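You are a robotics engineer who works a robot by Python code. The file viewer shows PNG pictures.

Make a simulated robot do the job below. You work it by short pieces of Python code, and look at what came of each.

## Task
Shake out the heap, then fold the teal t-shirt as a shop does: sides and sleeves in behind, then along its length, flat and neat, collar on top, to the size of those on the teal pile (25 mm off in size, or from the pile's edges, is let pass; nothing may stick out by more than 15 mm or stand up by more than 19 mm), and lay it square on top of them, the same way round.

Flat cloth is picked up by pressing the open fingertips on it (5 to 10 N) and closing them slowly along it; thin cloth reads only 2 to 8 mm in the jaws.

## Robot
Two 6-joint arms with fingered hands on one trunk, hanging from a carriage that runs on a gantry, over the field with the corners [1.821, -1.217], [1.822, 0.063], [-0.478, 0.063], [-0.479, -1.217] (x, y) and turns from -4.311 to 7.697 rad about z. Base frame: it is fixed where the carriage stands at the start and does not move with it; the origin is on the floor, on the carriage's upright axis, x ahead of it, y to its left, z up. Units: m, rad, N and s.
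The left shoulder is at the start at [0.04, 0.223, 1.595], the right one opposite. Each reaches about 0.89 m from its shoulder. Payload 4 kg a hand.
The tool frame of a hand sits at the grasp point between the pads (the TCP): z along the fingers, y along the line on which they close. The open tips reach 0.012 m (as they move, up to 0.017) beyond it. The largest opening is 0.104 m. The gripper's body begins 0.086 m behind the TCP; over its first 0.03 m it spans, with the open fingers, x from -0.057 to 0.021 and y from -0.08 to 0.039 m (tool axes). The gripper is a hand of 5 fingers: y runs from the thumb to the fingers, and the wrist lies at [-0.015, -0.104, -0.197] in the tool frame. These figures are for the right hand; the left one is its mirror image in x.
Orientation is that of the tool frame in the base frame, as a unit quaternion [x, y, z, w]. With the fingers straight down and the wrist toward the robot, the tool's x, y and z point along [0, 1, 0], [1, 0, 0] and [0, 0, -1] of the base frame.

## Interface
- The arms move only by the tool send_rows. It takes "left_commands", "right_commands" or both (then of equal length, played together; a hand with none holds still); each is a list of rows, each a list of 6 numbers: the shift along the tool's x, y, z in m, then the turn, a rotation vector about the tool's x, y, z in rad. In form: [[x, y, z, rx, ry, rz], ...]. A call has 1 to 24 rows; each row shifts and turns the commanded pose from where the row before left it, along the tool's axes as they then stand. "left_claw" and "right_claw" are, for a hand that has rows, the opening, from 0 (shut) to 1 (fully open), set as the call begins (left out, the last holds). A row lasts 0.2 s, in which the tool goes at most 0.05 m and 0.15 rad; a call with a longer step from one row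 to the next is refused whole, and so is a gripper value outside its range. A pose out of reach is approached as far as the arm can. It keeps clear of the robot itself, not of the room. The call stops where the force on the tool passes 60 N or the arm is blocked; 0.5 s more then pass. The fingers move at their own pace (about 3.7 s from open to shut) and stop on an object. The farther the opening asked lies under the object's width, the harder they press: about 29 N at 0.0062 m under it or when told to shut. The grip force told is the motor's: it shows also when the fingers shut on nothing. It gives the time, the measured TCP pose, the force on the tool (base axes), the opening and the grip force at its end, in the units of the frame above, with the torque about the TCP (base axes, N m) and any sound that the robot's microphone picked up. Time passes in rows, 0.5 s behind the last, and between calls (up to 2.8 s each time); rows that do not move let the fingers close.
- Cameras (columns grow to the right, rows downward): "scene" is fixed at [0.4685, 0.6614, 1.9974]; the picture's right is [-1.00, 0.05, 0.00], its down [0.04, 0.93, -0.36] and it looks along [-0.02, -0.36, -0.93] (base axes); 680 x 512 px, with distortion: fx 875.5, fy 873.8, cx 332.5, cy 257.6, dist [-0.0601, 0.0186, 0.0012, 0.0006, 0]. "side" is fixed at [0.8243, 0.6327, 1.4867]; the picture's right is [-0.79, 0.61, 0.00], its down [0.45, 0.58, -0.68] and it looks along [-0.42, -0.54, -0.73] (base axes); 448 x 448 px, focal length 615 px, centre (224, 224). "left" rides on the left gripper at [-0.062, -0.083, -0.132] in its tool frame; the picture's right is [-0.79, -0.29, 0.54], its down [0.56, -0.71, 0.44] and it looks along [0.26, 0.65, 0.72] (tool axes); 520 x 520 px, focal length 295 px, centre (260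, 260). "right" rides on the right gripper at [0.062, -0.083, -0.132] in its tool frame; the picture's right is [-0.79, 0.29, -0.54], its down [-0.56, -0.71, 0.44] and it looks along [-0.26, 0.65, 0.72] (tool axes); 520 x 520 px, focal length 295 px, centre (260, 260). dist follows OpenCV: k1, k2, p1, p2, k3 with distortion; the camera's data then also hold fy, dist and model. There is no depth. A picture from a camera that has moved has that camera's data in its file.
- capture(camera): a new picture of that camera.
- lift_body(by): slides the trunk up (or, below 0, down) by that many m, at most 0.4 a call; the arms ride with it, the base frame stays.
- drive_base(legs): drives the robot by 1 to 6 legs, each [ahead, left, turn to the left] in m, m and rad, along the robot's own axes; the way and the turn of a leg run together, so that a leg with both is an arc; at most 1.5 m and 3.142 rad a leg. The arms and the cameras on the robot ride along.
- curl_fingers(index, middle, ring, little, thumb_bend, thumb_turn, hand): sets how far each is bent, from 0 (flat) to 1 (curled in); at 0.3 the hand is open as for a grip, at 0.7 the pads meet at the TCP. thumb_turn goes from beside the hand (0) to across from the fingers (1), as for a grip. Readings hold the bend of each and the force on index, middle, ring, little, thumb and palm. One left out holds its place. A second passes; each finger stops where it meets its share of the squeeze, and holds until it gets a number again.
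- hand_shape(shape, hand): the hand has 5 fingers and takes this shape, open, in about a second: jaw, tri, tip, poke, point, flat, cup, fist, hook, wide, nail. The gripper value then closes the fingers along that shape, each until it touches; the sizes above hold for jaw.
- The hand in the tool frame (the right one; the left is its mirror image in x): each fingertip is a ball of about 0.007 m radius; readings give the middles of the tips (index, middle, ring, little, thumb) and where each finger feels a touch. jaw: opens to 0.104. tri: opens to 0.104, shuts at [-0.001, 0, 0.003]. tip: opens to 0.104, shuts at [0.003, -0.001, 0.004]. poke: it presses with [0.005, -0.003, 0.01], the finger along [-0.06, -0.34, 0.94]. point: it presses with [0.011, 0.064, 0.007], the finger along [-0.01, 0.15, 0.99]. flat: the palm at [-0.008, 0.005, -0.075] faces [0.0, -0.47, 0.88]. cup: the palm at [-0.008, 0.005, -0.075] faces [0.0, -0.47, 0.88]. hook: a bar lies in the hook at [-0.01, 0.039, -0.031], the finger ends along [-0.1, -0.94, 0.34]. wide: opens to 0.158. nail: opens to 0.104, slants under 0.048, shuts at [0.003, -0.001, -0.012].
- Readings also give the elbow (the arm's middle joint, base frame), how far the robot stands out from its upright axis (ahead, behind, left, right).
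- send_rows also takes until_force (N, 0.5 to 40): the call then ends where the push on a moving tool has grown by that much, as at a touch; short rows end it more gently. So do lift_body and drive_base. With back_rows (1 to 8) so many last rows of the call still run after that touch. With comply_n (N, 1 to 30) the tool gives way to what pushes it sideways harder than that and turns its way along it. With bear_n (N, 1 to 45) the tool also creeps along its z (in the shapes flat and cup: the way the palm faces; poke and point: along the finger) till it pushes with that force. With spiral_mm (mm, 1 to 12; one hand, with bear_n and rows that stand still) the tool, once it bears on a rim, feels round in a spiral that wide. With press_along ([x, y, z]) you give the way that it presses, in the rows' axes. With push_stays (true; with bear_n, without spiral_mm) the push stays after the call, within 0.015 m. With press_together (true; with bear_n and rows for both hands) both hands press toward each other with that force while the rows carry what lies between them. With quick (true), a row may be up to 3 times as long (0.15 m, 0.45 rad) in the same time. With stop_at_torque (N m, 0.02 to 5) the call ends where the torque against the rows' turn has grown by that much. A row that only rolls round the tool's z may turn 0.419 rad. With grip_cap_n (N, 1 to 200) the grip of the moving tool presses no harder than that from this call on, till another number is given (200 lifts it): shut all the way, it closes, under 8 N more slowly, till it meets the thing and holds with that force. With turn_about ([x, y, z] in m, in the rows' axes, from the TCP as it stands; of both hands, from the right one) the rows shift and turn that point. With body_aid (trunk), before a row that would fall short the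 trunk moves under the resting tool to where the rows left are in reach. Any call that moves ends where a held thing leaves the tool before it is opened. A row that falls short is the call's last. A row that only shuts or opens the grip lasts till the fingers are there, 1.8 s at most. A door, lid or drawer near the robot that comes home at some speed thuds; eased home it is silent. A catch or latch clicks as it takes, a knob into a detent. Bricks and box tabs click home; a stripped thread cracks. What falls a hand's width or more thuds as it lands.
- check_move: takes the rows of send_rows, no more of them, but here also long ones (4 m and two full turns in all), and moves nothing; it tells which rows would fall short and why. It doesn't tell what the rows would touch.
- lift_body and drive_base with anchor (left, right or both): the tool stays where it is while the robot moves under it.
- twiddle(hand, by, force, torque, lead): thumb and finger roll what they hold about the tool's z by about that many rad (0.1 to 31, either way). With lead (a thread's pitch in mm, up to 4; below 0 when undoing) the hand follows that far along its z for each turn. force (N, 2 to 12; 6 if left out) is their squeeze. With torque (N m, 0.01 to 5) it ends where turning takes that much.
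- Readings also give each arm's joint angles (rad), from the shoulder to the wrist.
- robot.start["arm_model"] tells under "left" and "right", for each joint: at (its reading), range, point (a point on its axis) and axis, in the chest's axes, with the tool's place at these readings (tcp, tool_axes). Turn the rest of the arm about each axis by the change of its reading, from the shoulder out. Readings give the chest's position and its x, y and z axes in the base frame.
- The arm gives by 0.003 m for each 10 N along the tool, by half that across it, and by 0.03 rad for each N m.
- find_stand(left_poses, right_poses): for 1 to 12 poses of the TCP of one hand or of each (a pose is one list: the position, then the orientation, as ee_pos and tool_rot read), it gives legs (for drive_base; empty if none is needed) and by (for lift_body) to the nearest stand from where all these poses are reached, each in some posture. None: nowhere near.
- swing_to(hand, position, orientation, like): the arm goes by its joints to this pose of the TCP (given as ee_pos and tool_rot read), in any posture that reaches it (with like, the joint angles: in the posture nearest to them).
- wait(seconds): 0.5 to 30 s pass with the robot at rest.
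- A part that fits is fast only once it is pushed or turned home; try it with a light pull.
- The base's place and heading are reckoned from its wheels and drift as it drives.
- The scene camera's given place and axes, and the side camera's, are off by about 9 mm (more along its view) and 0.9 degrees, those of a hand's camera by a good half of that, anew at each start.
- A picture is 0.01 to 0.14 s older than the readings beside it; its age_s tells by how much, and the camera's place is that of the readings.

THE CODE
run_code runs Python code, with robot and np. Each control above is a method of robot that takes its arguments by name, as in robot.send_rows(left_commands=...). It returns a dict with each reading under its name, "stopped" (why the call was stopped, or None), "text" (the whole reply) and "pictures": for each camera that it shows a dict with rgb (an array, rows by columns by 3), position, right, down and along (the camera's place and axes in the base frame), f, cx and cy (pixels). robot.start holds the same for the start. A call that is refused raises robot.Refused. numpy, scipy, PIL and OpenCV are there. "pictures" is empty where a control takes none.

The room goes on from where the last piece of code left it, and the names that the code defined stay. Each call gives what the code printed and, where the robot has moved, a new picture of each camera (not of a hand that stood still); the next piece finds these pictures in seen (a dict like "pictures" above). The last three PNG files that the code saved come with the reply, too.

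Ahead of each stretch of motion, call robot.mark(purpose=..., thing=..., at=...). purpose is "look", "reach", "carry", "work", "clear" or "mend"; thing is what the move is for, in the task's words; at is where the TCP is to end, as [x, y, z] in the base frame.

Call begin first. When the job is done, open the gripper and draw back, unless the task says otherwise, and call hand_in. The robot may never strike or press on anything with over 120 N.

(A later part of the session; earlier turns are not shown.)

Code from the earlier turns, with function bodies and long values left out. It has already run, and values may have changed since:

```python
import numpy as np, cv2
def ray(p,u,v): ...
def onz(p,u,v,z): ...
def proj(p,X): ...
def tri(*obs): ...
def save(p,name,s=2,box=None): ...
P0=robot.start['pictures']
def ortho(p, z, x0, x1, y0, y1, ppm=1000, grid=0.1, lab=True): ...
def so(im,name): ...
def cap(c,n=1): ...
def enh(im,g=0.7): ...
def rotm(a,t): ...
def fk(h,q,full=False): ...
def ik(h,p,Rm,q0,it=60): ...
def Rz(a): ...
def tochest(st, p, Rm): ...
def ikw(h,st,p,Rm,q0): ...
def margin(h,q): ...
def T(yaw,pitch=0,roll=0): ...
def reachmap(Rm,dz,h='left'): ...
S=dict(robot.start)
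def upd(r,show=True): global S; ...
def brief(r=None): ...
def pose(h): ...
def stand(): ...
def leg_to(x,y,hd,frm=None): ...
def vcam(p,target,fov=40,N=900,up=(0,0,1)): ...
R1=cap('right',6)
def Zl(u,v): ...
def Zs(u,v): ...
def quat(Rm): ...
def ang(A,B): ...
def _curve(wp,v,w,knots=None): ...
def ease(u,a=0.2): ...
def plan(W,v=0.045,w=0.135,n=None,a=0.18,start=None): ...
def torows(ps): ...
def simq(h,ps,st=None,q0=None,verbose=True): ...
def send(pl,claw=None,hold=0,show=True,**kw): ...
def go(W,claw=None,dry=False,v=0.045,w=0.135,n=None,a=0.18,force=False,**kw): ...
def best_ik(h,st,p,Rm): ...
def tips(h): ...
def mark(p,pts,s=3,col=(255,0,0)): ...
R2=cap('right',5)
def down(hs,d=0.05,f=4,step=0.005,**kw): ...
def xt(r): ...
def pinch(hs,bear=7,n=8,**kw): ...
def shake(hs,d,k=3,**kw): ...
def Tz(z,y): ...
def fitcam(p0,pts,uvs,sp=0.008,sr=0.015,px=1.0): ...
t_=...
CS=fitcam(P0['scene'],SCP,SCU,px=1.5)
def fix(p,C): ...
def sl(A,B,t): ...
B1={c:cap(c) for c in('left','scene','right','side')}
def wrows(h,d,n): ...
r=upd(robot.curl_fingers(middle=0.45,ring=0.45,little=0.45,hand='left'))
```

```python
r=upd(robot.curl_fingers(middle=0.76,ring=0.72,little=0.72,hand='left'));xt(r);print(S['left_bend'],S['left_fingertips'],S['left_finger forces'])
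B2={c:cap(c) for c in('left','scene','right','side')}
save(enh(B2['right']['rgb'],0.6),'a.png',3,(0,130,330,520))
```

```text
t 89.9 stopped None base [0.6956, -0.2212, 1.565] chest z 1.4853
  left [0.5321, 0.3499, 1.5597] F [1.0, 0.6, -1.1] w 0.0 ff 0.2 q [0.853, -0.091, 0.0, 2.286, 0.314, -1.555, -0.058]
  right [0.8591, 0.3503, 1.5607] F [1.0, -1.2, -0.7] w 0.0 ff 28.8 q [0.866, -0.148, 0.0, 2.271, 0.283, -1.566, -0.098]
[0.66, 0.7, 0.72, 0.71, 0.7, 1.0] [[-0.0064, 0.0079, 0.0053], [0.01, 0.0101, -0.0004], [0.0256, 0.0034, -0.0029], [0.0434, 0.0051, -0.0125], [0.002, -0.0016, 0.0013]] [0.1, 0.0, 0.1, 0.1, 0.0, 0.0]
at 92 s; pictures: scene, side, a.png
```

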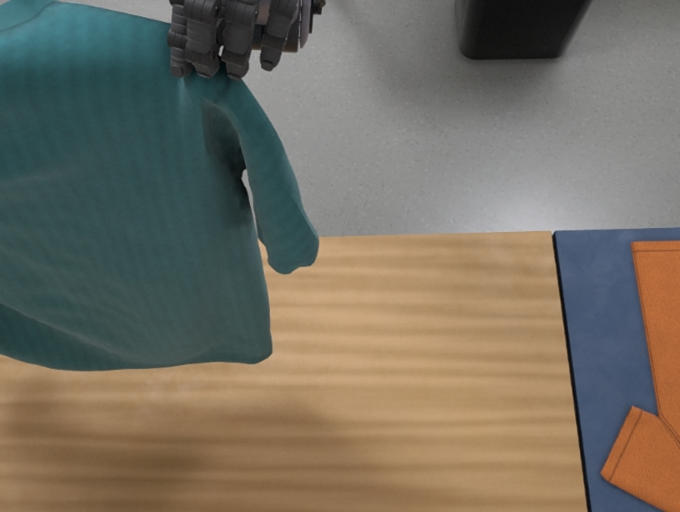

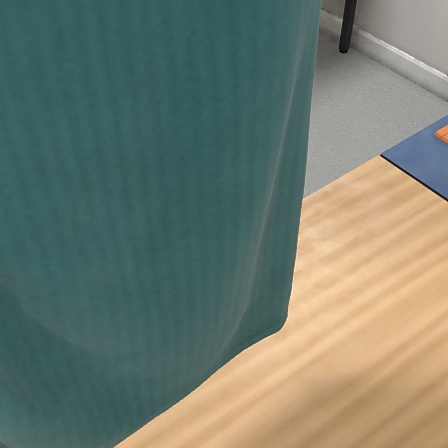

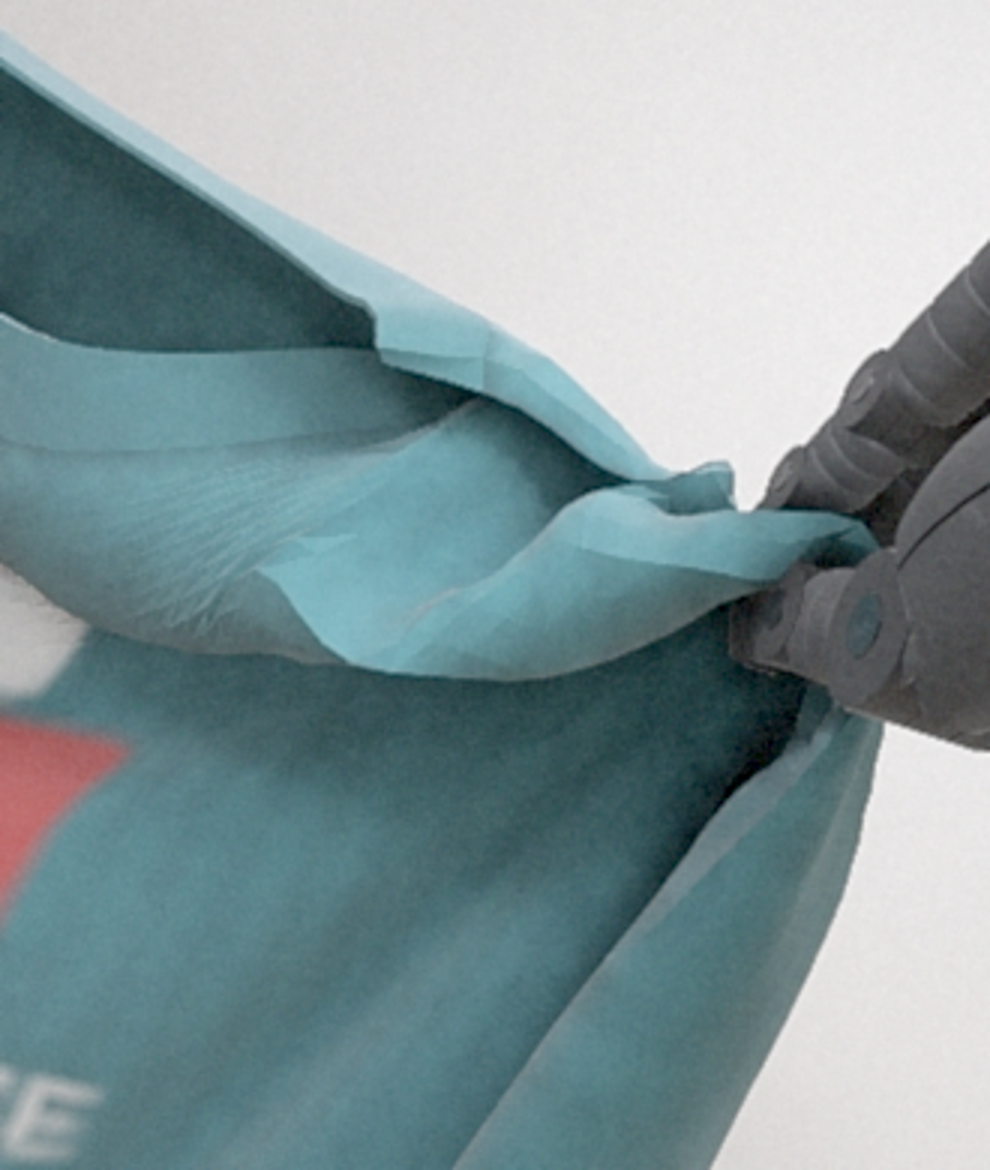

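```python
B2={c:cap(c) for c in('scene','side')}
so(np.hstack([B2['scene']['rgb'][:448],B2['side']['rgb']]),'a.png')
# side-camera correction from the fingertips seen earlier and the table corner
SDP=[t_[0],t_[4],t_[3],[0.107,0.158,0.797]];SDU=[(200+(848-600)/4-.5,150+397/4-.5),(200+(793-600)/4-.5,150+212/4-.5),(200+(1043-600)/4-.5,150+322/4-.5),(381,155)]
CD=fitcam(P0['side'],SDP,SDU,px=1.5)
print(tri((fix(B2['scene'],CS),270,354),(fix(B2['side'],CD),286,324)))
# pile top height from the print corners
def pk(p,z,x,y): return (p,*proj(p,[x,y,z])[0])
print('white LL',tri(pk(P0['left'],0.83,1.161,0.499),pk(R1,0.835,1.147,0.502),pk(R2,0.835,1.146,0.502)))
print('yellow UL',tri(pk(P0['left'],0.83,1.126,0.493),pk(R1,0.835,1.117,0.497),pk(R2,0.835,1.115,0.498)))
print('white UL',tri(pk(P0['left'],0.83,1.156,0.544),pk(R1,0.835,1.144,0.549),pk(R2,0.835,1.141,0.549)))
so(ortho(R2,0.797,0.9,1.5,0.1,1.0,1000),'b.png')
```

```text
[-0.0018 -0.0047  0.0019 -0.0043 -0.0005 -0.0123] [[ 0.  -0.4]
 [ 0.5 -0. ]
 [-0.9 -0.2]
 [ 0.5  0.6]]
(array([0.5278, 0.3624, 0.9115]), [0.0017, 0.0017])
white LL (array([1.144 , 0.4983, 0.8372]), [0.003, 0.0025, 0.001])
yellow UL (array([1.1131, 0.4934, 0.8371]), [0.0037, 0.0023, 0.0017])
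white UL (array([1.1382, 0.5431, 0.8383]), [0.004, 0.0033, 0.0013])
at 92 s; pictures: a.png, b.png
```

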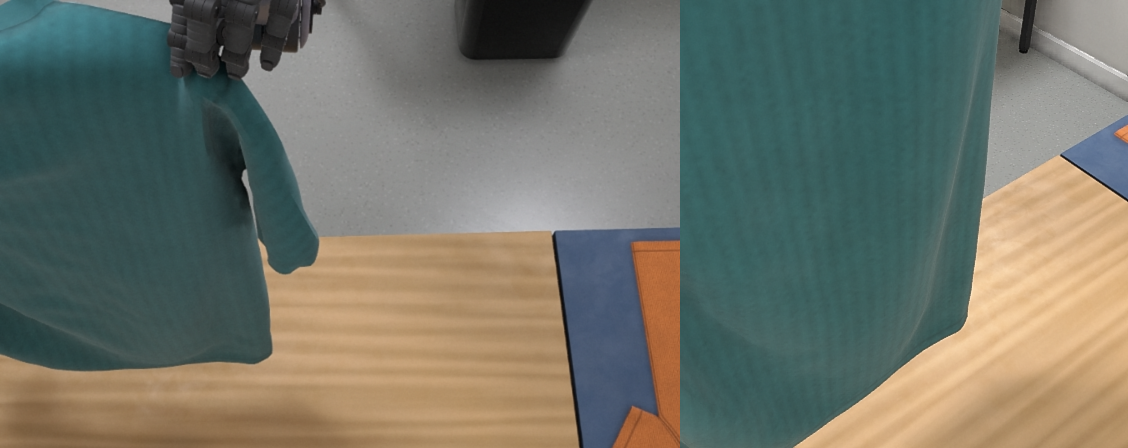

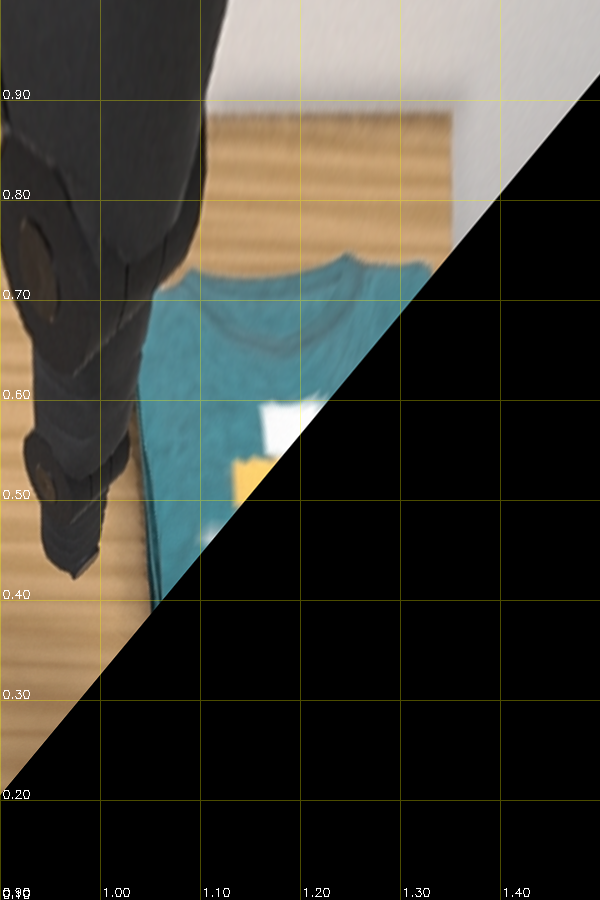

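```python
def laypath(xc,y0=0.815,y1=0.135,half=0.166,yawin=(20,30),pit=(50,10),L=0.648,zt=0.797):
    W={'left':[],'right':[]}
    for t in np.linspace(0,1,9):
        y=y0+(y1-y0)*t;z=zt+L+0.012-(L-0.015)*t
        yi=yawin[0]+(yawin[1]-yawin[0])*t;pi_=pit[0]+(pit[1]-pit[0])*t
        W['left'].append((np.array([xc-half,y,z]),T(90-yi,pi_)));W['right'].append((np.array([xc+half,y,z]),T(90+yi,pi_)))
    return W
for by in (-0.04,-0.06,-0.08):
  for zt in (1.38,1.43,1.48):
    for yawin,pit in [((5,25),(50,10)),((5,25),(50,-5)),((5,35),(50,20))]:
        W=laypath(0.55,yawin=yawin,pit=pit);st=(0.55,by,np.pi/2,zt)
        q0=best_ik('left',st,*W['left'][0])
        if not q0: print(by,zt,'no start');break
        e,mm,dq,q=simq('left',W['left'],st,q0[0],False);print(by,zt,yawin,pit,'err %.4f margin %.2f'%(e,mm),q0[0].round(2),q.round(2))
```

```text
-0.04 1.38 (5, 25) (50, 10) err 0.0000 margin 0.03 [ 1.33 -0.15  0.    0.92 -0.1  -0.74  0.04] [-0.93 -0.18  0.    2.22  0.56 -0.66 -0.96]
-0.04 1.38 (5, 25) (50, -5) err 0.0176 margin 0.00 [ 1.33 -0.15  0.    0.92 -0.1  -0.74  0.04] [-0.81 -0.36  0.    2.24  0.16 -0.97 -0.81]
-0.04 1.38 (5, 35) (50, 20) err 0.0000 margin 0.04 [ 1.33 -0.15  0.    0.92 -0.1  -0.74  0.04] [-0.94  0.08  0.    2.18  1.06 -0.56 -1.26]
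-0.04 1.43 (5, 25) (50, 10) err 0.0000 margin 0.09 [ 1.22 -0.16  0.    0.99 -0.1  -0.69  0.03] [-0.86 -0.13  0.    2.04  0.64 -0.55 -1.02]
-0.04 1.43 (5, 25) (50, -5) err 0.0000 margin 0.04 [ 1.22 -0.16  0.    0.99 -0.1  -0.69  0.03] [-0.77 -0.28  0.    2.06  0.19 -0.83 -0.78]
-0.04 1.43 (5, 35) (50, 20) err 0.0000 margin 0.16 [ 1.22 -0.16  0.    0.99 -0.1  -0.69  0.03] [-0.85  0.1   0.    1.99  1.22 -0.52 -1.43]
-0.04 1.48 (5, 25) (50, 10) err 0.0000 margin 0.13 [ 1.12 -0.16  0.    1.02 -0.11 -0.63  0.02] [-0.77 -0.09  0.    1.85  0.77 -0.46 -1.12]
-0.04 1.48 (5, 25) (50, -5) err 0.0000 margin 0.10 [ 1.12 -0.16  0.    1.02 -0.11 -0.63  0.02] [-0.7  -0.22  0.    1.86  0.22 -0.7  -0.76]
-0.04 1.48 (5, 35) (50, 20) err 0.0000 margin 0.21 [ 1.12 -0.16  0.    1.02 -0.11 -0.63  0.02] [-0.75  0.11  0.    1.79  1.43 -0.49 -1.65]
-0.06 1.38 (5, 25) (50, 10) err 0.0002 margin 0.06 [ 1.41 -0.14  0.    0.74 -0.1  -0.64  0.06] [-0.87 -0.19  0.    2.21  0.52 -0.69 -0.92]
-0.06 1.38 (5, 25) (50, -5) err 0.0057 margin 0.00 [ 1.41 -0.14  0.    0.74 -0.1  -0.64  0.06] [-0.75 -0.35  0.    2.22  0.13 -1.01 -0.78]
-0.06 1.38 (5, 35) (50, 20) err 0.0001 margin 0.08 [ 1.41 -0.14  0.    0.74 -0.1  -0.64  0.06] [-0.88  0.07  0.    2.17  1.   -0.59 -1.2 ]
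-0.06 1.43 (5, 25) (50, 10) err 0.0002 margin 0.11 [ 1.29 -0.15  0.    0.82 -0.1  -0.6   0.05] [-0.81 -0.14  0.    2.03  0.6  -0.58 -0.97]
-0.06 1.43 (5, 25) (50, -5) err 0.0002 margin 0.06 [ 1.29 -0.15  0.    0.82 -0.1  -0.6   0.05] [-0.71 -0.28  0.    2.04  0.17 -0.86 -0.75]
-0.06 1.43 (5, 35) (50, 20) err 0.0002 margin 0.21 [ 1.29 -0.15  0.    0.82 -0.1  -0.6   0.05] [-0.8   0.08  0.    1.99  1.16 -0.54 -1.37]
-0.06 1.48 (5, 25) (50, 10) err 0.0000 margin 0.15 [ 1.2  -0.15  0.    0.85 -0.11 -0.54  0.04] [-0.73 -0.1   0.    1.84  0.71 -0.48 -1.07]
-0.06 1.48 (5, 25) (50, -5) err 0.0000 margin 0.12 [ 1.2  -0.15  0.    0.85 -0.11 -0.54  0.04] [-0.65 -0.22  0.    1.85  0.2  -0.73 -0.74]
-0.06 1.48 (5, 35) (50, 20) err 0.0000 margin 0.22 [ 1.2  -0.15  0.    0.85 -0.11 -0.54  0.04] [-0.71  0.1   0.    1.78  1.36 -0.51 -1.58]
-0.08 1.38 (5, 25) (50, 10) err 0.0001 margin 0.08 [ 1.54 -0.13  0.    0.46 -0.1  -0.48  0.09] [-0.82 -0.19  0.    2.19  0.48 -0.73 -0.88]
-0.08 1.38 (5, 25) (50, -5) err 0.0001 margin 0.02 [ 1.54 -0.13  0.    0.46 -0.1  -0.48  0.09] [-0.69 -0.34  0.    2.19  0.11 -1.04 -0.75]
-0.08 1.38 (5, 35) (50, 20) err 0.0001 margin 0.13 [ 1.54 -0.13  0.    0.46 -0.1  -0.48  0.09] [-0.83  0.06  0.    2.16  0.95 -0.62 -1.15]
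-0.08 1.43 (5, 25) (50, 10) err 0.0001 margin 0.13 [ 1.4  -0.14  0.    0.59 -0.11 -0.47  0.08] [-0.76 -0.14  0.    2.01  0.55 -0.61 -0.93]
-0.08 1.43 (5, 25) (50, -5) err 0.0001 margin 0.08 [ 1.4  -0.14  0.    0.59 -0.11 -0.47  0.08] [-0.66 -0.27  0.    2.02  0.15 -0.89 -0.72]
-0.08 1.43 (5, 35) (50, 20) err 0.0001 margin 0.22 [ 1.4  -0.14  0.    0.59 -0.11 -0.47  0.08] [-0.76  0.07  0.    1.97  1.1  -0.56 -1.31]
-0.08 1.48 (5, 25) (50, 10) err 0.0002 margin 0.17 [ 1.3  -0.14  0.    0.64 -0.12 -0.42  0.08] [-0.68 -0.1   0.    1.82  0.67 -0.5  -1.02]
-0.08 1.48 (5, 25) (50, -5) err 0.0002 margin 0.14 [ 1.3  -0.14  0.    0.64 -0.12 -0.42  0.08] [-0.6  -0.22  0.    1.82  0.19 -0.75 -0.71]
-0.08 1.48 (5, 35) (50, 20) err 0.0000 margin 0.24 [ 1.3  -0.14  0.    0.64 -0.12 -0.42  0.08] [-0.67  0.09  0.    1.77  1.3  -0.52 -1.52]
at 92 s; pictures: none, as the robot has not moved
```

```python
robot.mark(purpose='carry',thing='teal t-shirt to the middle of the table',at=[0.385,0.51,1.56])
r=upd(robot.drive_base(legs=[leg_to(0.547,-0.057,np.pi/2)]));xt(r)
pL,RL=pose('left');pR,RR=pose('right');m=(pL+pR)/2
robot.mark(purpose='work',thing='shake out the teal t-shirt',at=[float(m[0]-0.168),float(m[1]),1.58])
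go({'left':[([m[0]-0.168,m[1],1.58],T(78,55))],'right':[([m[0]+0.168,m[1],1.58],T(102,55))]},claw={'left':0.0},v=0.015,w=0.05)
```

```text
t 93.8 stopped None base [0.551, -0.06, 1.57] chest z 1.4853
  left [0.3769, 0.5127, 1.5598] F [1.2, 0.7, -0.9] w 0.0 ff 0.1 q [0.853, -0.091, 0.0, 2.286, 0.314, -1.555, -0.058]
  right [0.7039, 0.5155, 1.5608] F [0.7, -0.9, -0.7] w 0.0 ff 28.9 q [0.866, -0.148, 0.0, 2.271, 0.283, -1.566, -0.096]
left rows 5 err 0.0000 margin 0.13 maxdq 0.08 q_end [ 0.93 -0.27  0.    2.25 -0.01 -1.59 -0.16]
right rows 5 err 0.0000 margin 0.05 maxdq 0.09 q_end [ 0.93 -0.36  0.    2.24 -0.07 -1.58 -0.21]
  >> ["left joints allow a turn about the tool's z of: [1.571, -0.175]", "right joints allow a turn about the tool's z of: [0.0, -1.571]"]
t 95.5 stopped None base [0.5506, -0.0596, 1.57] chest z 1.4853
  left [0.372, 0.5141, 1.5795] F [1.6, 0.8, -1.5] w 0.0 ff 29.3 q [0.932, -0.278, 0.0, 2.246, -0.009, -1.592, -0.169]
  right [0.7077, 0.5146, 1.5795] F [0.0, -0.7, -0.7] w 0.0 ff 28.7 q [0.934, -0.351, 0.0, 2.236, -0.07, -1.583, -0.208]
at 96 s; pictures: scene, right, left, side
```

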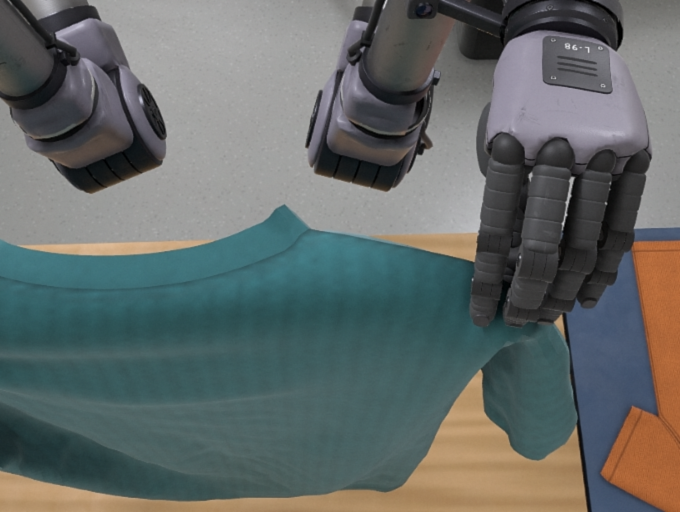

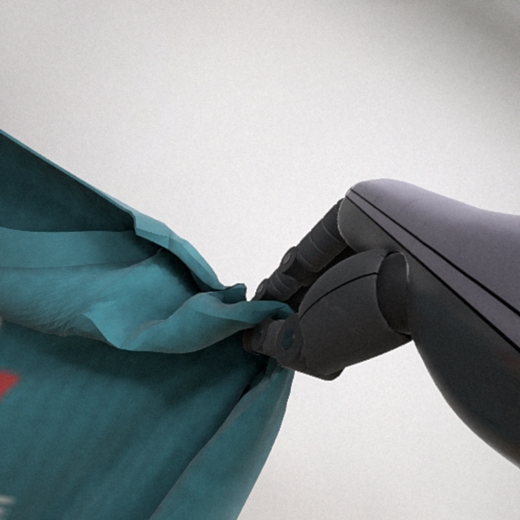

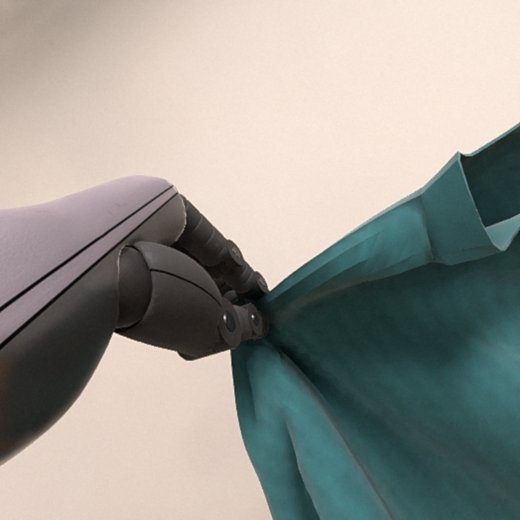

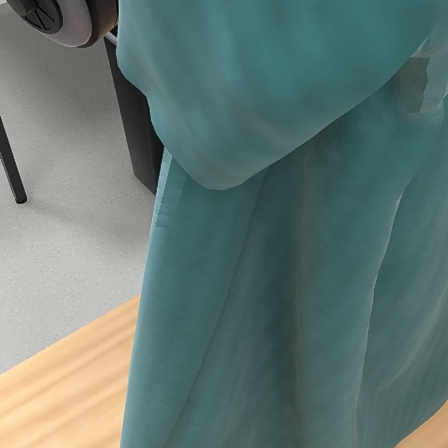

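```python
shake(['left','right'],[0.004,0.07,-0.08],2)
r=upd(robot.wait(seconds=3.0))
B3={c:cap(c) for c in('scene','side')}
save(enh(B3['scene']['rgb'],0.6),'a.png',1.6)
```

```text
t 101.4 stopped None base [0.5506, -0.0596, 1.57] chest z 1.4853
  left [0.3716, 0.5144, 1.5802] F [1.8, 0.7, -1.5] w 0.0 ff 29.3 q [0.932, -0.276, 0.0, 2.246, -0.009, -1.592, -0.168]
  right [0.7077, 0.5146, 1.5804] F [0.4, -0.9, -0.3] w 0.0 ff 28.8 q [0.935, -0.353, 0.0, 2.236, -0.072, -1.583, -0.208]
t 104.6 stopped None base [0.5506, -0.0596, 1.57] chest z 1.4853
  left [0.3718, 0.5145, 1.5797] F [1.8, 0.5, -1.6] w 0.0 ff 28.4 q [0.932, -0.278, 0.0, 2.246, -0.007, -1.59, -0.168]
  right [0.7077, 0.5147, 1.58] F [0.2, -1.3, -0.4] w 0.0 ff 29.3 q [0.935, -0.351, 0.0, 2.236, -0.07, -1.583, -0.208]
at 106 s; pictures: scene, side, a.png
```

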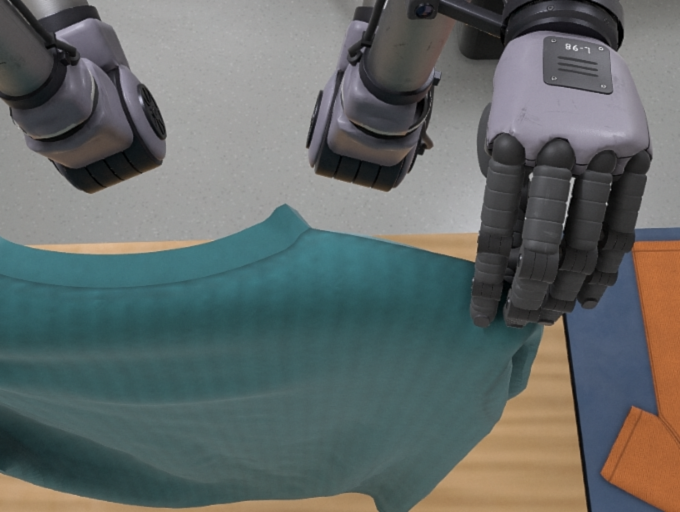

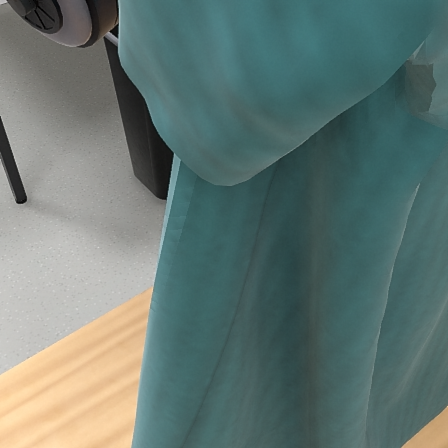

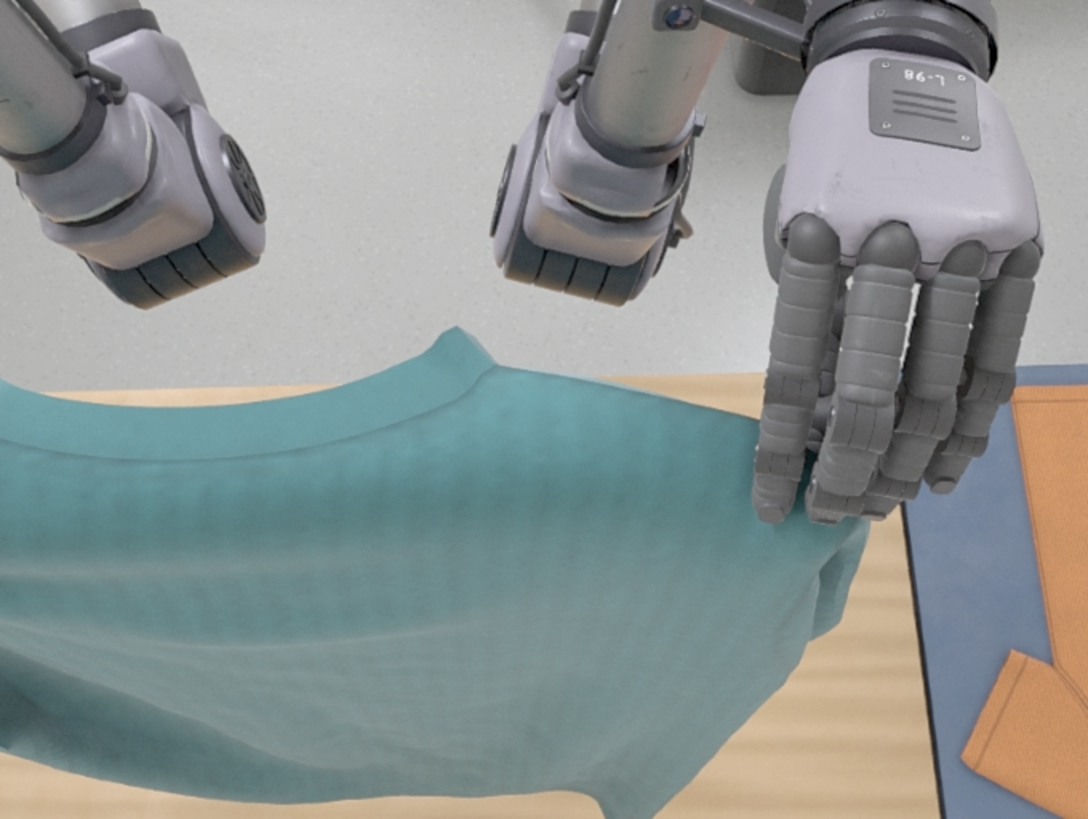

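```python
xc=0.547;hf=0.168
def both(y,z,yi,pit,xc=None,hf=None,dz=0):
    return (np.array([xc-hf,y,z]),T(90-yi,pit)),(np.array([xc+hf,y,z+dz]),T(90+yi,pit))
def WW(lst):
    b=[both(*a,xc=xc,hf=hf) for a in lst];return {'left':[x[0] for x in b],'right':[x[1] for x in b]}
W1=WW([(0.70,1.53,10,53),(0.812,1.47,7,50)])
pl1=go(W1,dry=True,v=0.025,a=0.45)
W2=WW([(0.775,1.425,8,48),(0.70,1.355,10,45),(0.50,1.165,17,35),(0.30,0.965,25,24),(0.20,0.87,29,18),(0.155,0.832,30,15)])
pl2=plan(W2,v=0.04,a=0.12,start={h:pl1[h][-1] for h in pl1})
for h in pl2: simq(h,pl1[h]+pl2[h][1:])
print(robot.check_move(left_commands=torows([pl1['left'][0]]+[W1['left'][-1]]+W2['left']),right_commands=torows([pl1['right'][0]]+[W1['right'][-1]]+W2['right']))['text'])
```

```text
left rows 22 err 0.0002 margin 0.13 maxdq 0.11 q_end [ 1.2  -0.13  0.    0.9  -0.01 -0.58 -0.04]
right rows 22 err 0.0001 margin 0.05 maxdq 0.11 q_end [ 1.2  -0.14  0.    0.89 -0.01 -0.58 -0.04]
left rows 47 err 0.0002 margin 0.13 maxdq 0.17 q_end [-0.69 -0.    0.    1.82  0.97 -0.5  -1.25]
right rows 47 err 0.0001 margin 0.05 maxdq 0.17 q_end [-0.69 -0.01  0.    1.82  0.96 -0.5  -1.25]
every row is in reach
left fingertips at the last pose, as now bent (base frame): [[0.391, 0.158, 0.83], [0.38, 0.17, 0.834], [0.361, 0.17, 0.834], [0.345, 0.177, 0.845], [0.38, 0.156, 0.831]]
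right fingertips at the last pose, as now bent (base frame): [[0.709, 0.157, 0.828], [0.721, 0.167, 0.827], [0.739, 0.169, 0.831], [0.755, 0.175, 0.843], [0.721, 0.148, 0.826]]
at 108 s; pictures: scene, side
```

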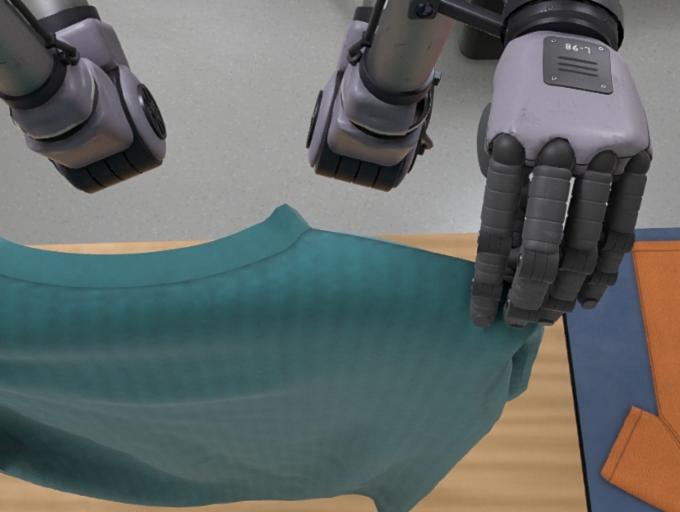

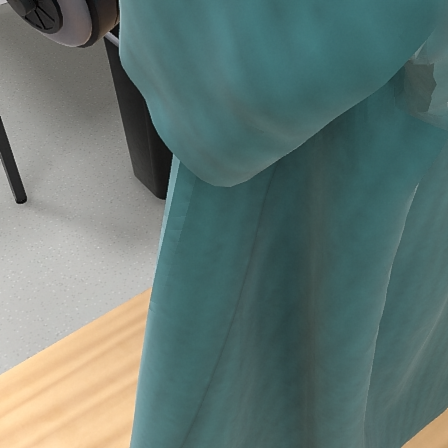

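```python
robot.mark(purpose='work',thing='lay the teal t-shirt out face down',at=[0.379,0.155,0.832])
send(pl1,hold=2)
pl2=plan(W2,v=0.041,a=0.12);print(len(pl2['left'])-1)
send(pl2)
C1={c:cap(c,2) for c in('scene','left','right')}
so(ortho(fix(C1['scene'],CS),0.80,0.1,1.0,0.05,0.6,1200),'a.png')
so(np.hstack([ortho(C1['left'],0.80,0.2,0.9,0.1,0.95,900),ortho(C1['right'],0.80,0.2,0.9,0.1,0.95,900)]),'b.png')
```

```text
>> ["left joints allow a turn about the tool's z of: [0.873, -1.222]", "right joints allow a turn about the tool's z of: [1.222, -0.873]"]
t 113.4 stopped None base [0.5506, -0.0596, 1.57] chest z 1.4853
  left [0.3802, 0.8119, 1.4695] F [1.6, 0.7, -1.2] w 0.0 ff 29.0 q [1.201, -0.136, 0.0, 0.894, -0.003, -0.574, -0.045]
  right [0.7154, 0.8118, 1.4705] F [0.2, -1.1, -0.4] w 0.0 ff 29.0 q [1.197, -0.134, 0.0, 0.899, -0.021, -0.578, -0.035]
24
  >> ["left hand out of reach, approached as far as the arm can: row 10 (row 10: the arm would meet the robot's body; short by 0.034 m and 0.017 rad)", "left joints allow a turn about the tool's z of: [1.92, 0.0]", "right joints allow a turn about the tool's z of: [0.0, -1.92]"]
t 116.1 stopped None base [0.5505, -0.0596, 1.57] chest z 1.4854
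  left [0.3807, 0.5707, 1.2351] F [1.1, 0.4, -1.1] w 0.0 ff 28.8 q [0.3, -0.202, 0.0, 1.962, 0.157, -0.99, -0.325]
  right [0.7145, 0.5458, 1.2111] F [0.2, -0.8, -0.2] w 0.0 ff 28.9 q [0.211, -0.188, 0.0, 2.019, 0.201, -0.984, -0.354]
at 119 s; pictures: scene, right, left, side, a.png, b.png
```

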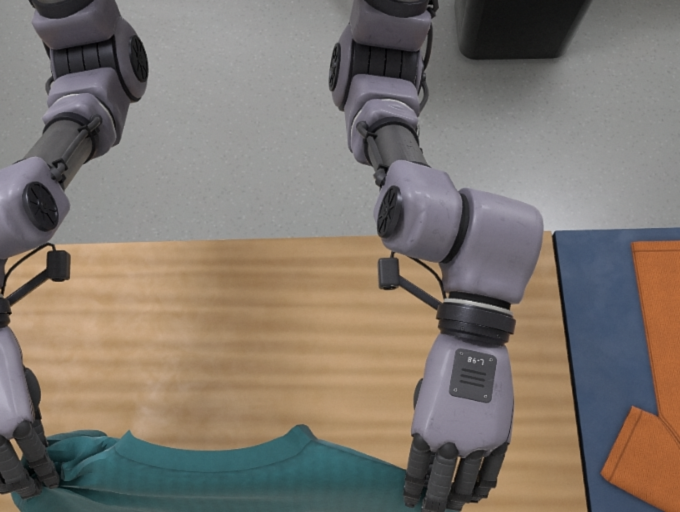

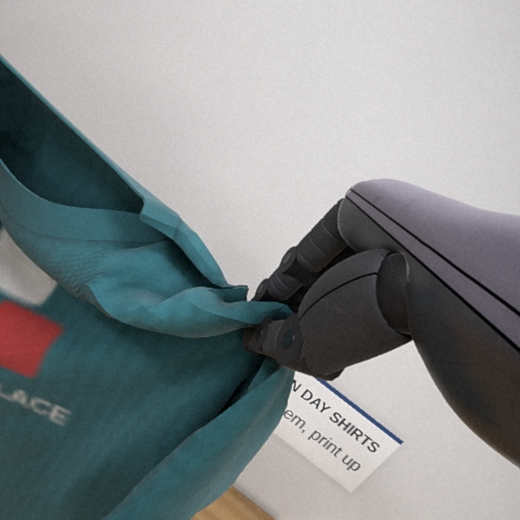

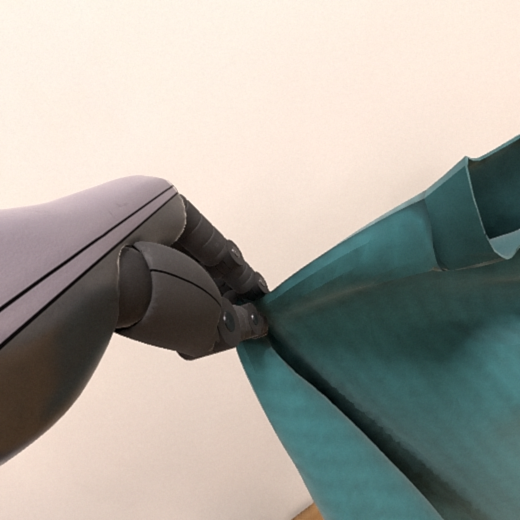

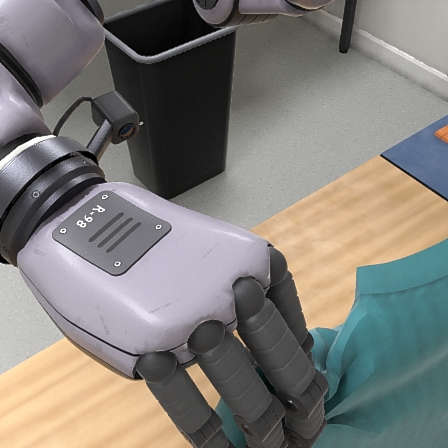

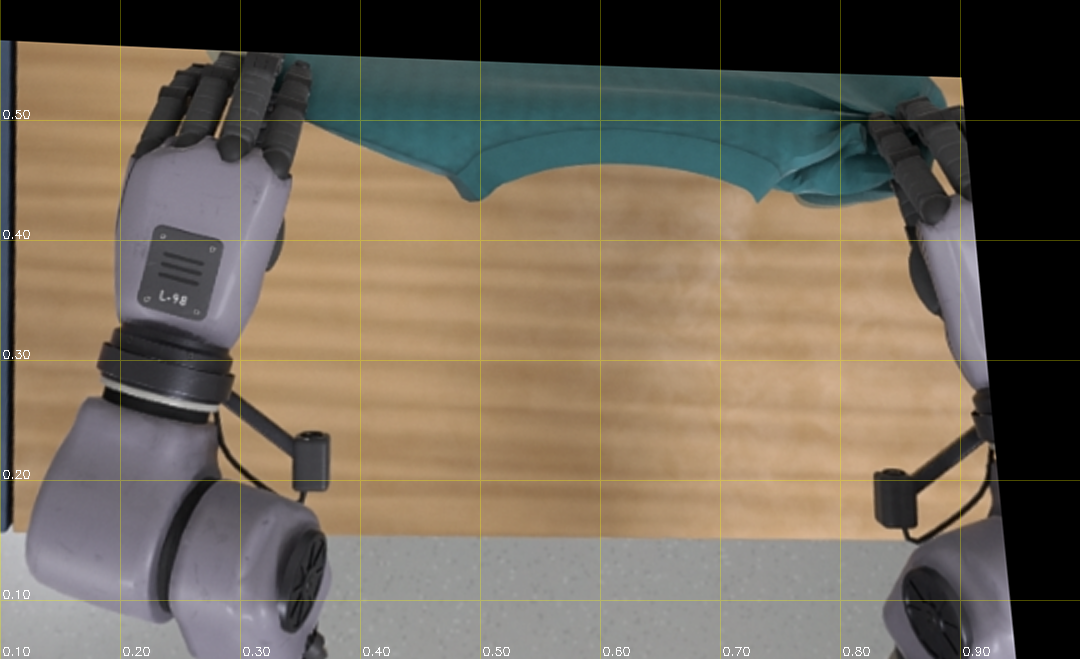

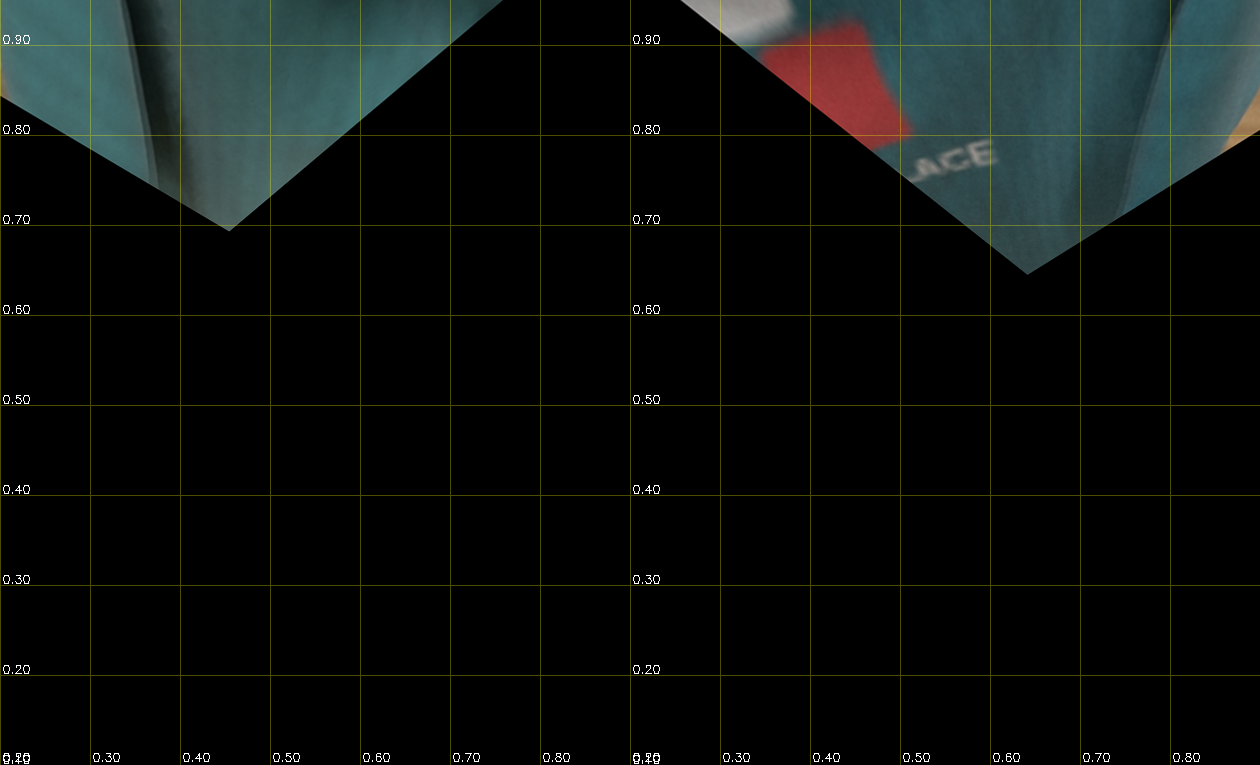

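```python
def chk(pl,verbose=True):
    a={h+'_commands':torows(ps)[:24] for h,ps in pl.items()}
    t=robot.check_move(**a)['text'];ok=t.startswith('every row is in reach')
    if verbose and not ok:print('CHECK:',t)
    return ok
def go(W,claw=None,dry=False,v=0.045,w=0.135,n=None,a=0.18,force=False,**kw):
    pl=plan(W,v,w,n,a);bad=False
    for h,ps in pl.items():
        e,mm,dq,q=simq(h,ps)
        if e>0.003:bad=True
    if not chk(pl):bad=True
    if dry:return pl
    if bad and not force: raise RuntimeError('out of reach')
    return send(pl,claw,**kw)
W2=WW([(0.50,1.165,32,35),(0.30,0.965,36,22),(0.20,0.87,34,17),(0.155,0.832,32,15)])
go(W2,v=0.04,a=0.15)
C1={c:cap(c,2) for c in('scene','left','right')}
so(ortho(fix(C1['scene'],CS),0.80,0.1,1.0,0.05,0.6,1200),'a.png')
so(np.hstack([ortho(C1['left'],0.80,0.2,0.9,0.1,0.95,900),ortho(C1['right'],0.80,0.2,0.9,0.1,0.95,900)]),'b.png')
```

```text
left rows 17 err 0.0002 margin 0.20 maxdq 0.19 q_end [-0.68  0.01  0.    1.82  0.99 -0.52 -1.27]
right rows 17 err 0.0002 margin 0.21 maxdq 0.17 q_end [-0.68  0.01  0.    1.82  0.98 -0.53 -1.27]
  >> ["left joints allow a turn about the tool's z of: [2.269, -0.349]", "right joints allow a turn about the tool's z of: [0.349, -2.269]"]
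t 124.3 stopped None base [0.5506, -0.0596, 1.57] chest z 1.4854
  left [0.3791, 0.1553, 0.832] F [1.2, 0.3, -0.4] w 0.0 ff 29.1 q [-0.677, 0.017, 0.0, 1.82, 0.997, -0.531, -1.274]
  right [0.7141, 0.155, 0.8337] F [-0.3, 0.0, -0.6] w 0.0 ff 29.3 q [-0.684, 0.009, 0.0, 1.829, 0.981, -0.531, -1.269]
at 125 s; pictures: scene, right, left, side, a.png, b.png
```

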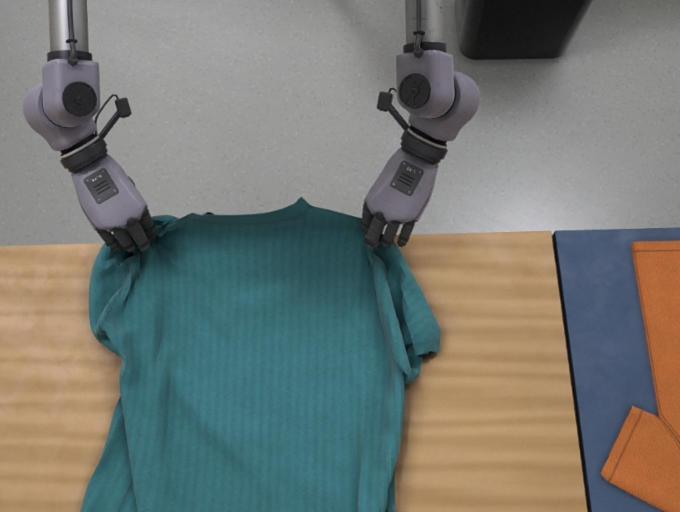

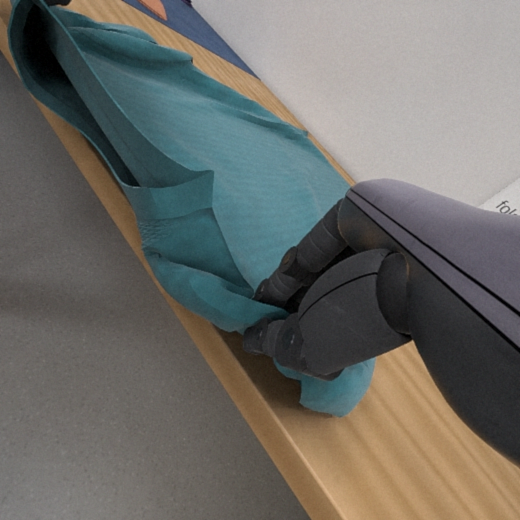

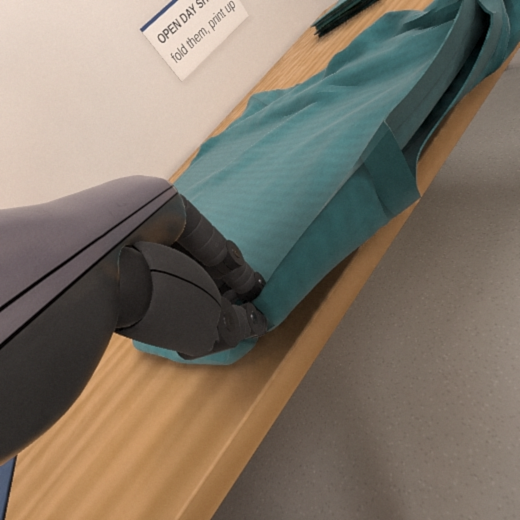

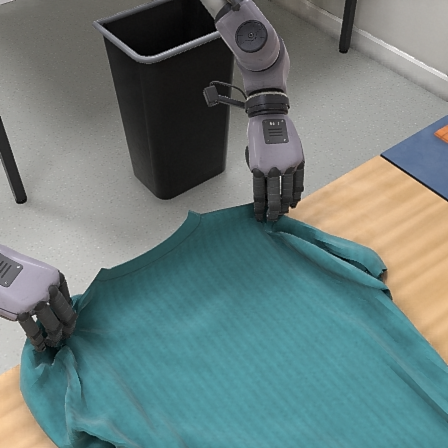

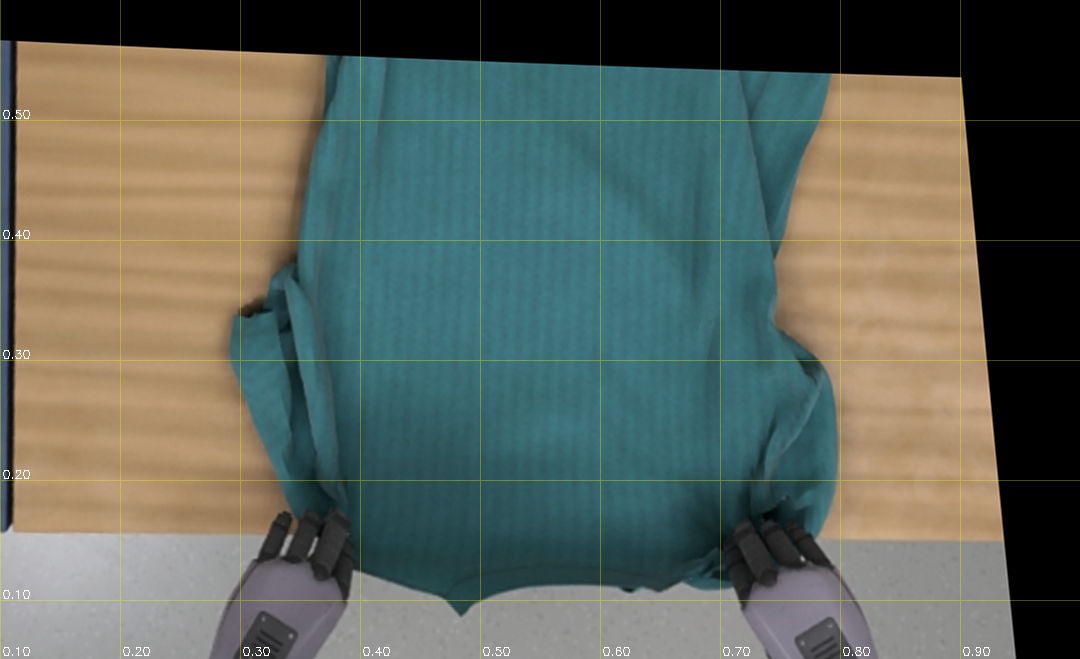

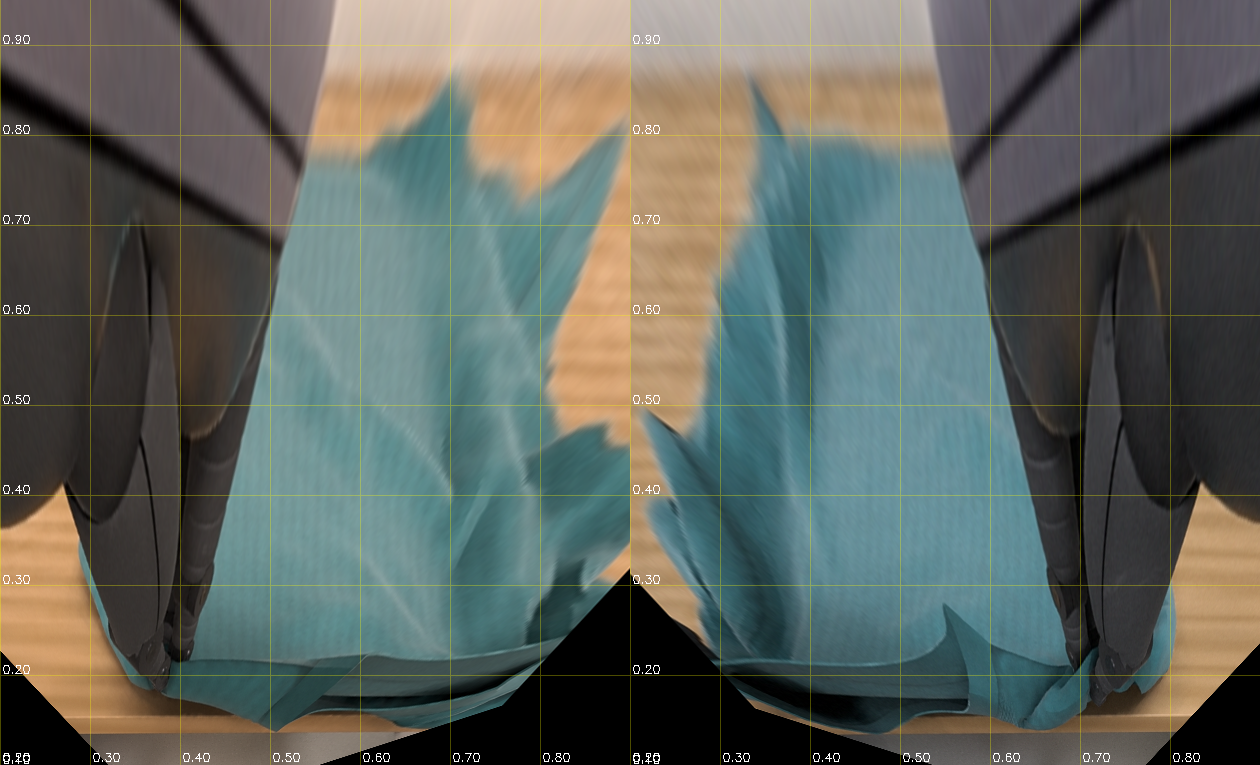

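```python
robot.mark(purpose='clear',thing='shoulders of the teal t-shirt',at=[0.30,0.20,1.0])
go(WW([(0.148,0.822,32,22)]),v=0.008,w=0.05)
pL,RL=pose('left');pR,RR=pose('right')
go({'left':[(pL+[-0.004,-0.012,0.002],RL)],'right':[(pR+[0.004,-0.012,0.002],RR)]},claw={'left':0.4,'right':0.4},n=5,a=0.1)
go({'left':[(pL+[-0.012,-0.025,0.06],RL),([0.27,0.22,0.99],T(55,0))],'right':[(pR+[0.012,-0.025,0.06],RR),([0.83,0.22,0.99],T(125,0))]},v=0.035)
def look(z=0.80,box=(0.1,1.0,0.05,0.9),ppm=1000,n=3,cams=('scene','left','right')):
    C={c:cap(c,n) for c in cams}
    if 'scene' in C:C['scene']=fix(C['scene'],CS)
    if 'side' in C:C['side']=fix(C['side'],CD)
    for c,nm in zip(cams,'abc'):
        b=box if c not in('scene','side') else (box[0],box[1],box[2],min(box[3],0.6))
        so(enh(ortho(C[c],z,*b,ppm),0.7),nm+'.png')
    return C
C2=look(ppm=1200)
```

```text
left rows 3 err 0.0001 margin 0.42 maxdq 0.20 q_end [-0.68  0.11  0.    1.72  1.5  -0.46 -1.68]
right rows 3 err 0.0001 margin 0.41 maxdq 0.21 q_end [-0.68  0.11  0.    1.72  1.49 -0.46 -1.67]
  >> ["left joints allow a turn about the tool's z of: [2.269, -0.698]", "right joints allow a turn about the tool's z of: [0.698, -2.269]"]
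t 125.7 stopped None base [0.5506, -0.0596, 1.57] chest z 1.4853
  left [0.3792, 0.1482, 0.8219] F [1.2, 0.2, -0.5] w 0.0 ff 28.9 q [-0.677, 0.113, 0.0, 1.723, 1.503, -0.463, -1.684]
  right [0.7156, 0.1476, 0.8225] F [-0.1, 0.3, -0.3] w 0.0 ff 29.0 q [-0.681, 0.112, 0.0, 1.726, 1.504, -0.457, -1.676]
left rows 5 err 0.0001 margin 0.45 maxdq 0.01 q_end [-0.71  0.14  0.    1.73  1.57 -0.45 -1.73]
right rows 5 err 0.0001 margin 0.44 maxdq 0.01 q_end [-0.71  0.13  0.    1.74  1.55 -0.45 -1.71]
  >> ["left joints allow a turn about the tool's z of: [2.269, -0.698]", "right joints allow a turn about the tool's z of: [0.698, -2.269]"]
t 127.3 stopped None base [0.5506, -0.0596, 1.57] chest z 1.4853
  left [0.3756, 0.1358, 0.8232] F [0.2, 0.2, -0.4] w 0.0411 ff 0.1 q [-0.703, 0.133, 0.0, 1.731, 1.56, -0.456, -1.726]
  right [0.7191, 0.1353, 0.8231] F [0.6, -0.3, -0.6] w 0.0418 ff 0.1 q [-0.707, 0.133, 0.0, 1.731, 1.562, -0.45, -1.717]
left rows 10 err 0.0002 margin 0.21 maxdq 0.30 q_end [-0.62  0.44  0.    2.29  0.58 -1.02 -0.39]
right rows 10 err 0.0002 margin 0.21 maxdq 0.29 q_end [-0.62  0.46  0.    2.29  0.59 -1.   -0.38]
  >> ["left joints allow a turn about the tool's z of: [1.396, -0.873]", "right joints allow a turn about the tool's z of: [1.047, -1.396]"]
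t 131.1 stopped None base [0.5506, -0.0596, 1.57] chest z 1.4853
  left [0.2708, 0.2201, 0.9895] F [0.0, -0.4, 0.0] w 0.0411 ff 0.0 q [-0.609, 0.424, 0.0, 2.29, 0.578, -1.031, -0.394]
  right [0.8305, 0.22, 0.991] F [0.5, -0.3, -0.3] w 0.0418 ff 0.0 q [-0.625, 0.466, 0.0, 2.292, 0.588, -0.998, -0.363]
at 131 s; pictures: scene, right, left, side, a.png, b.png, c.png
```

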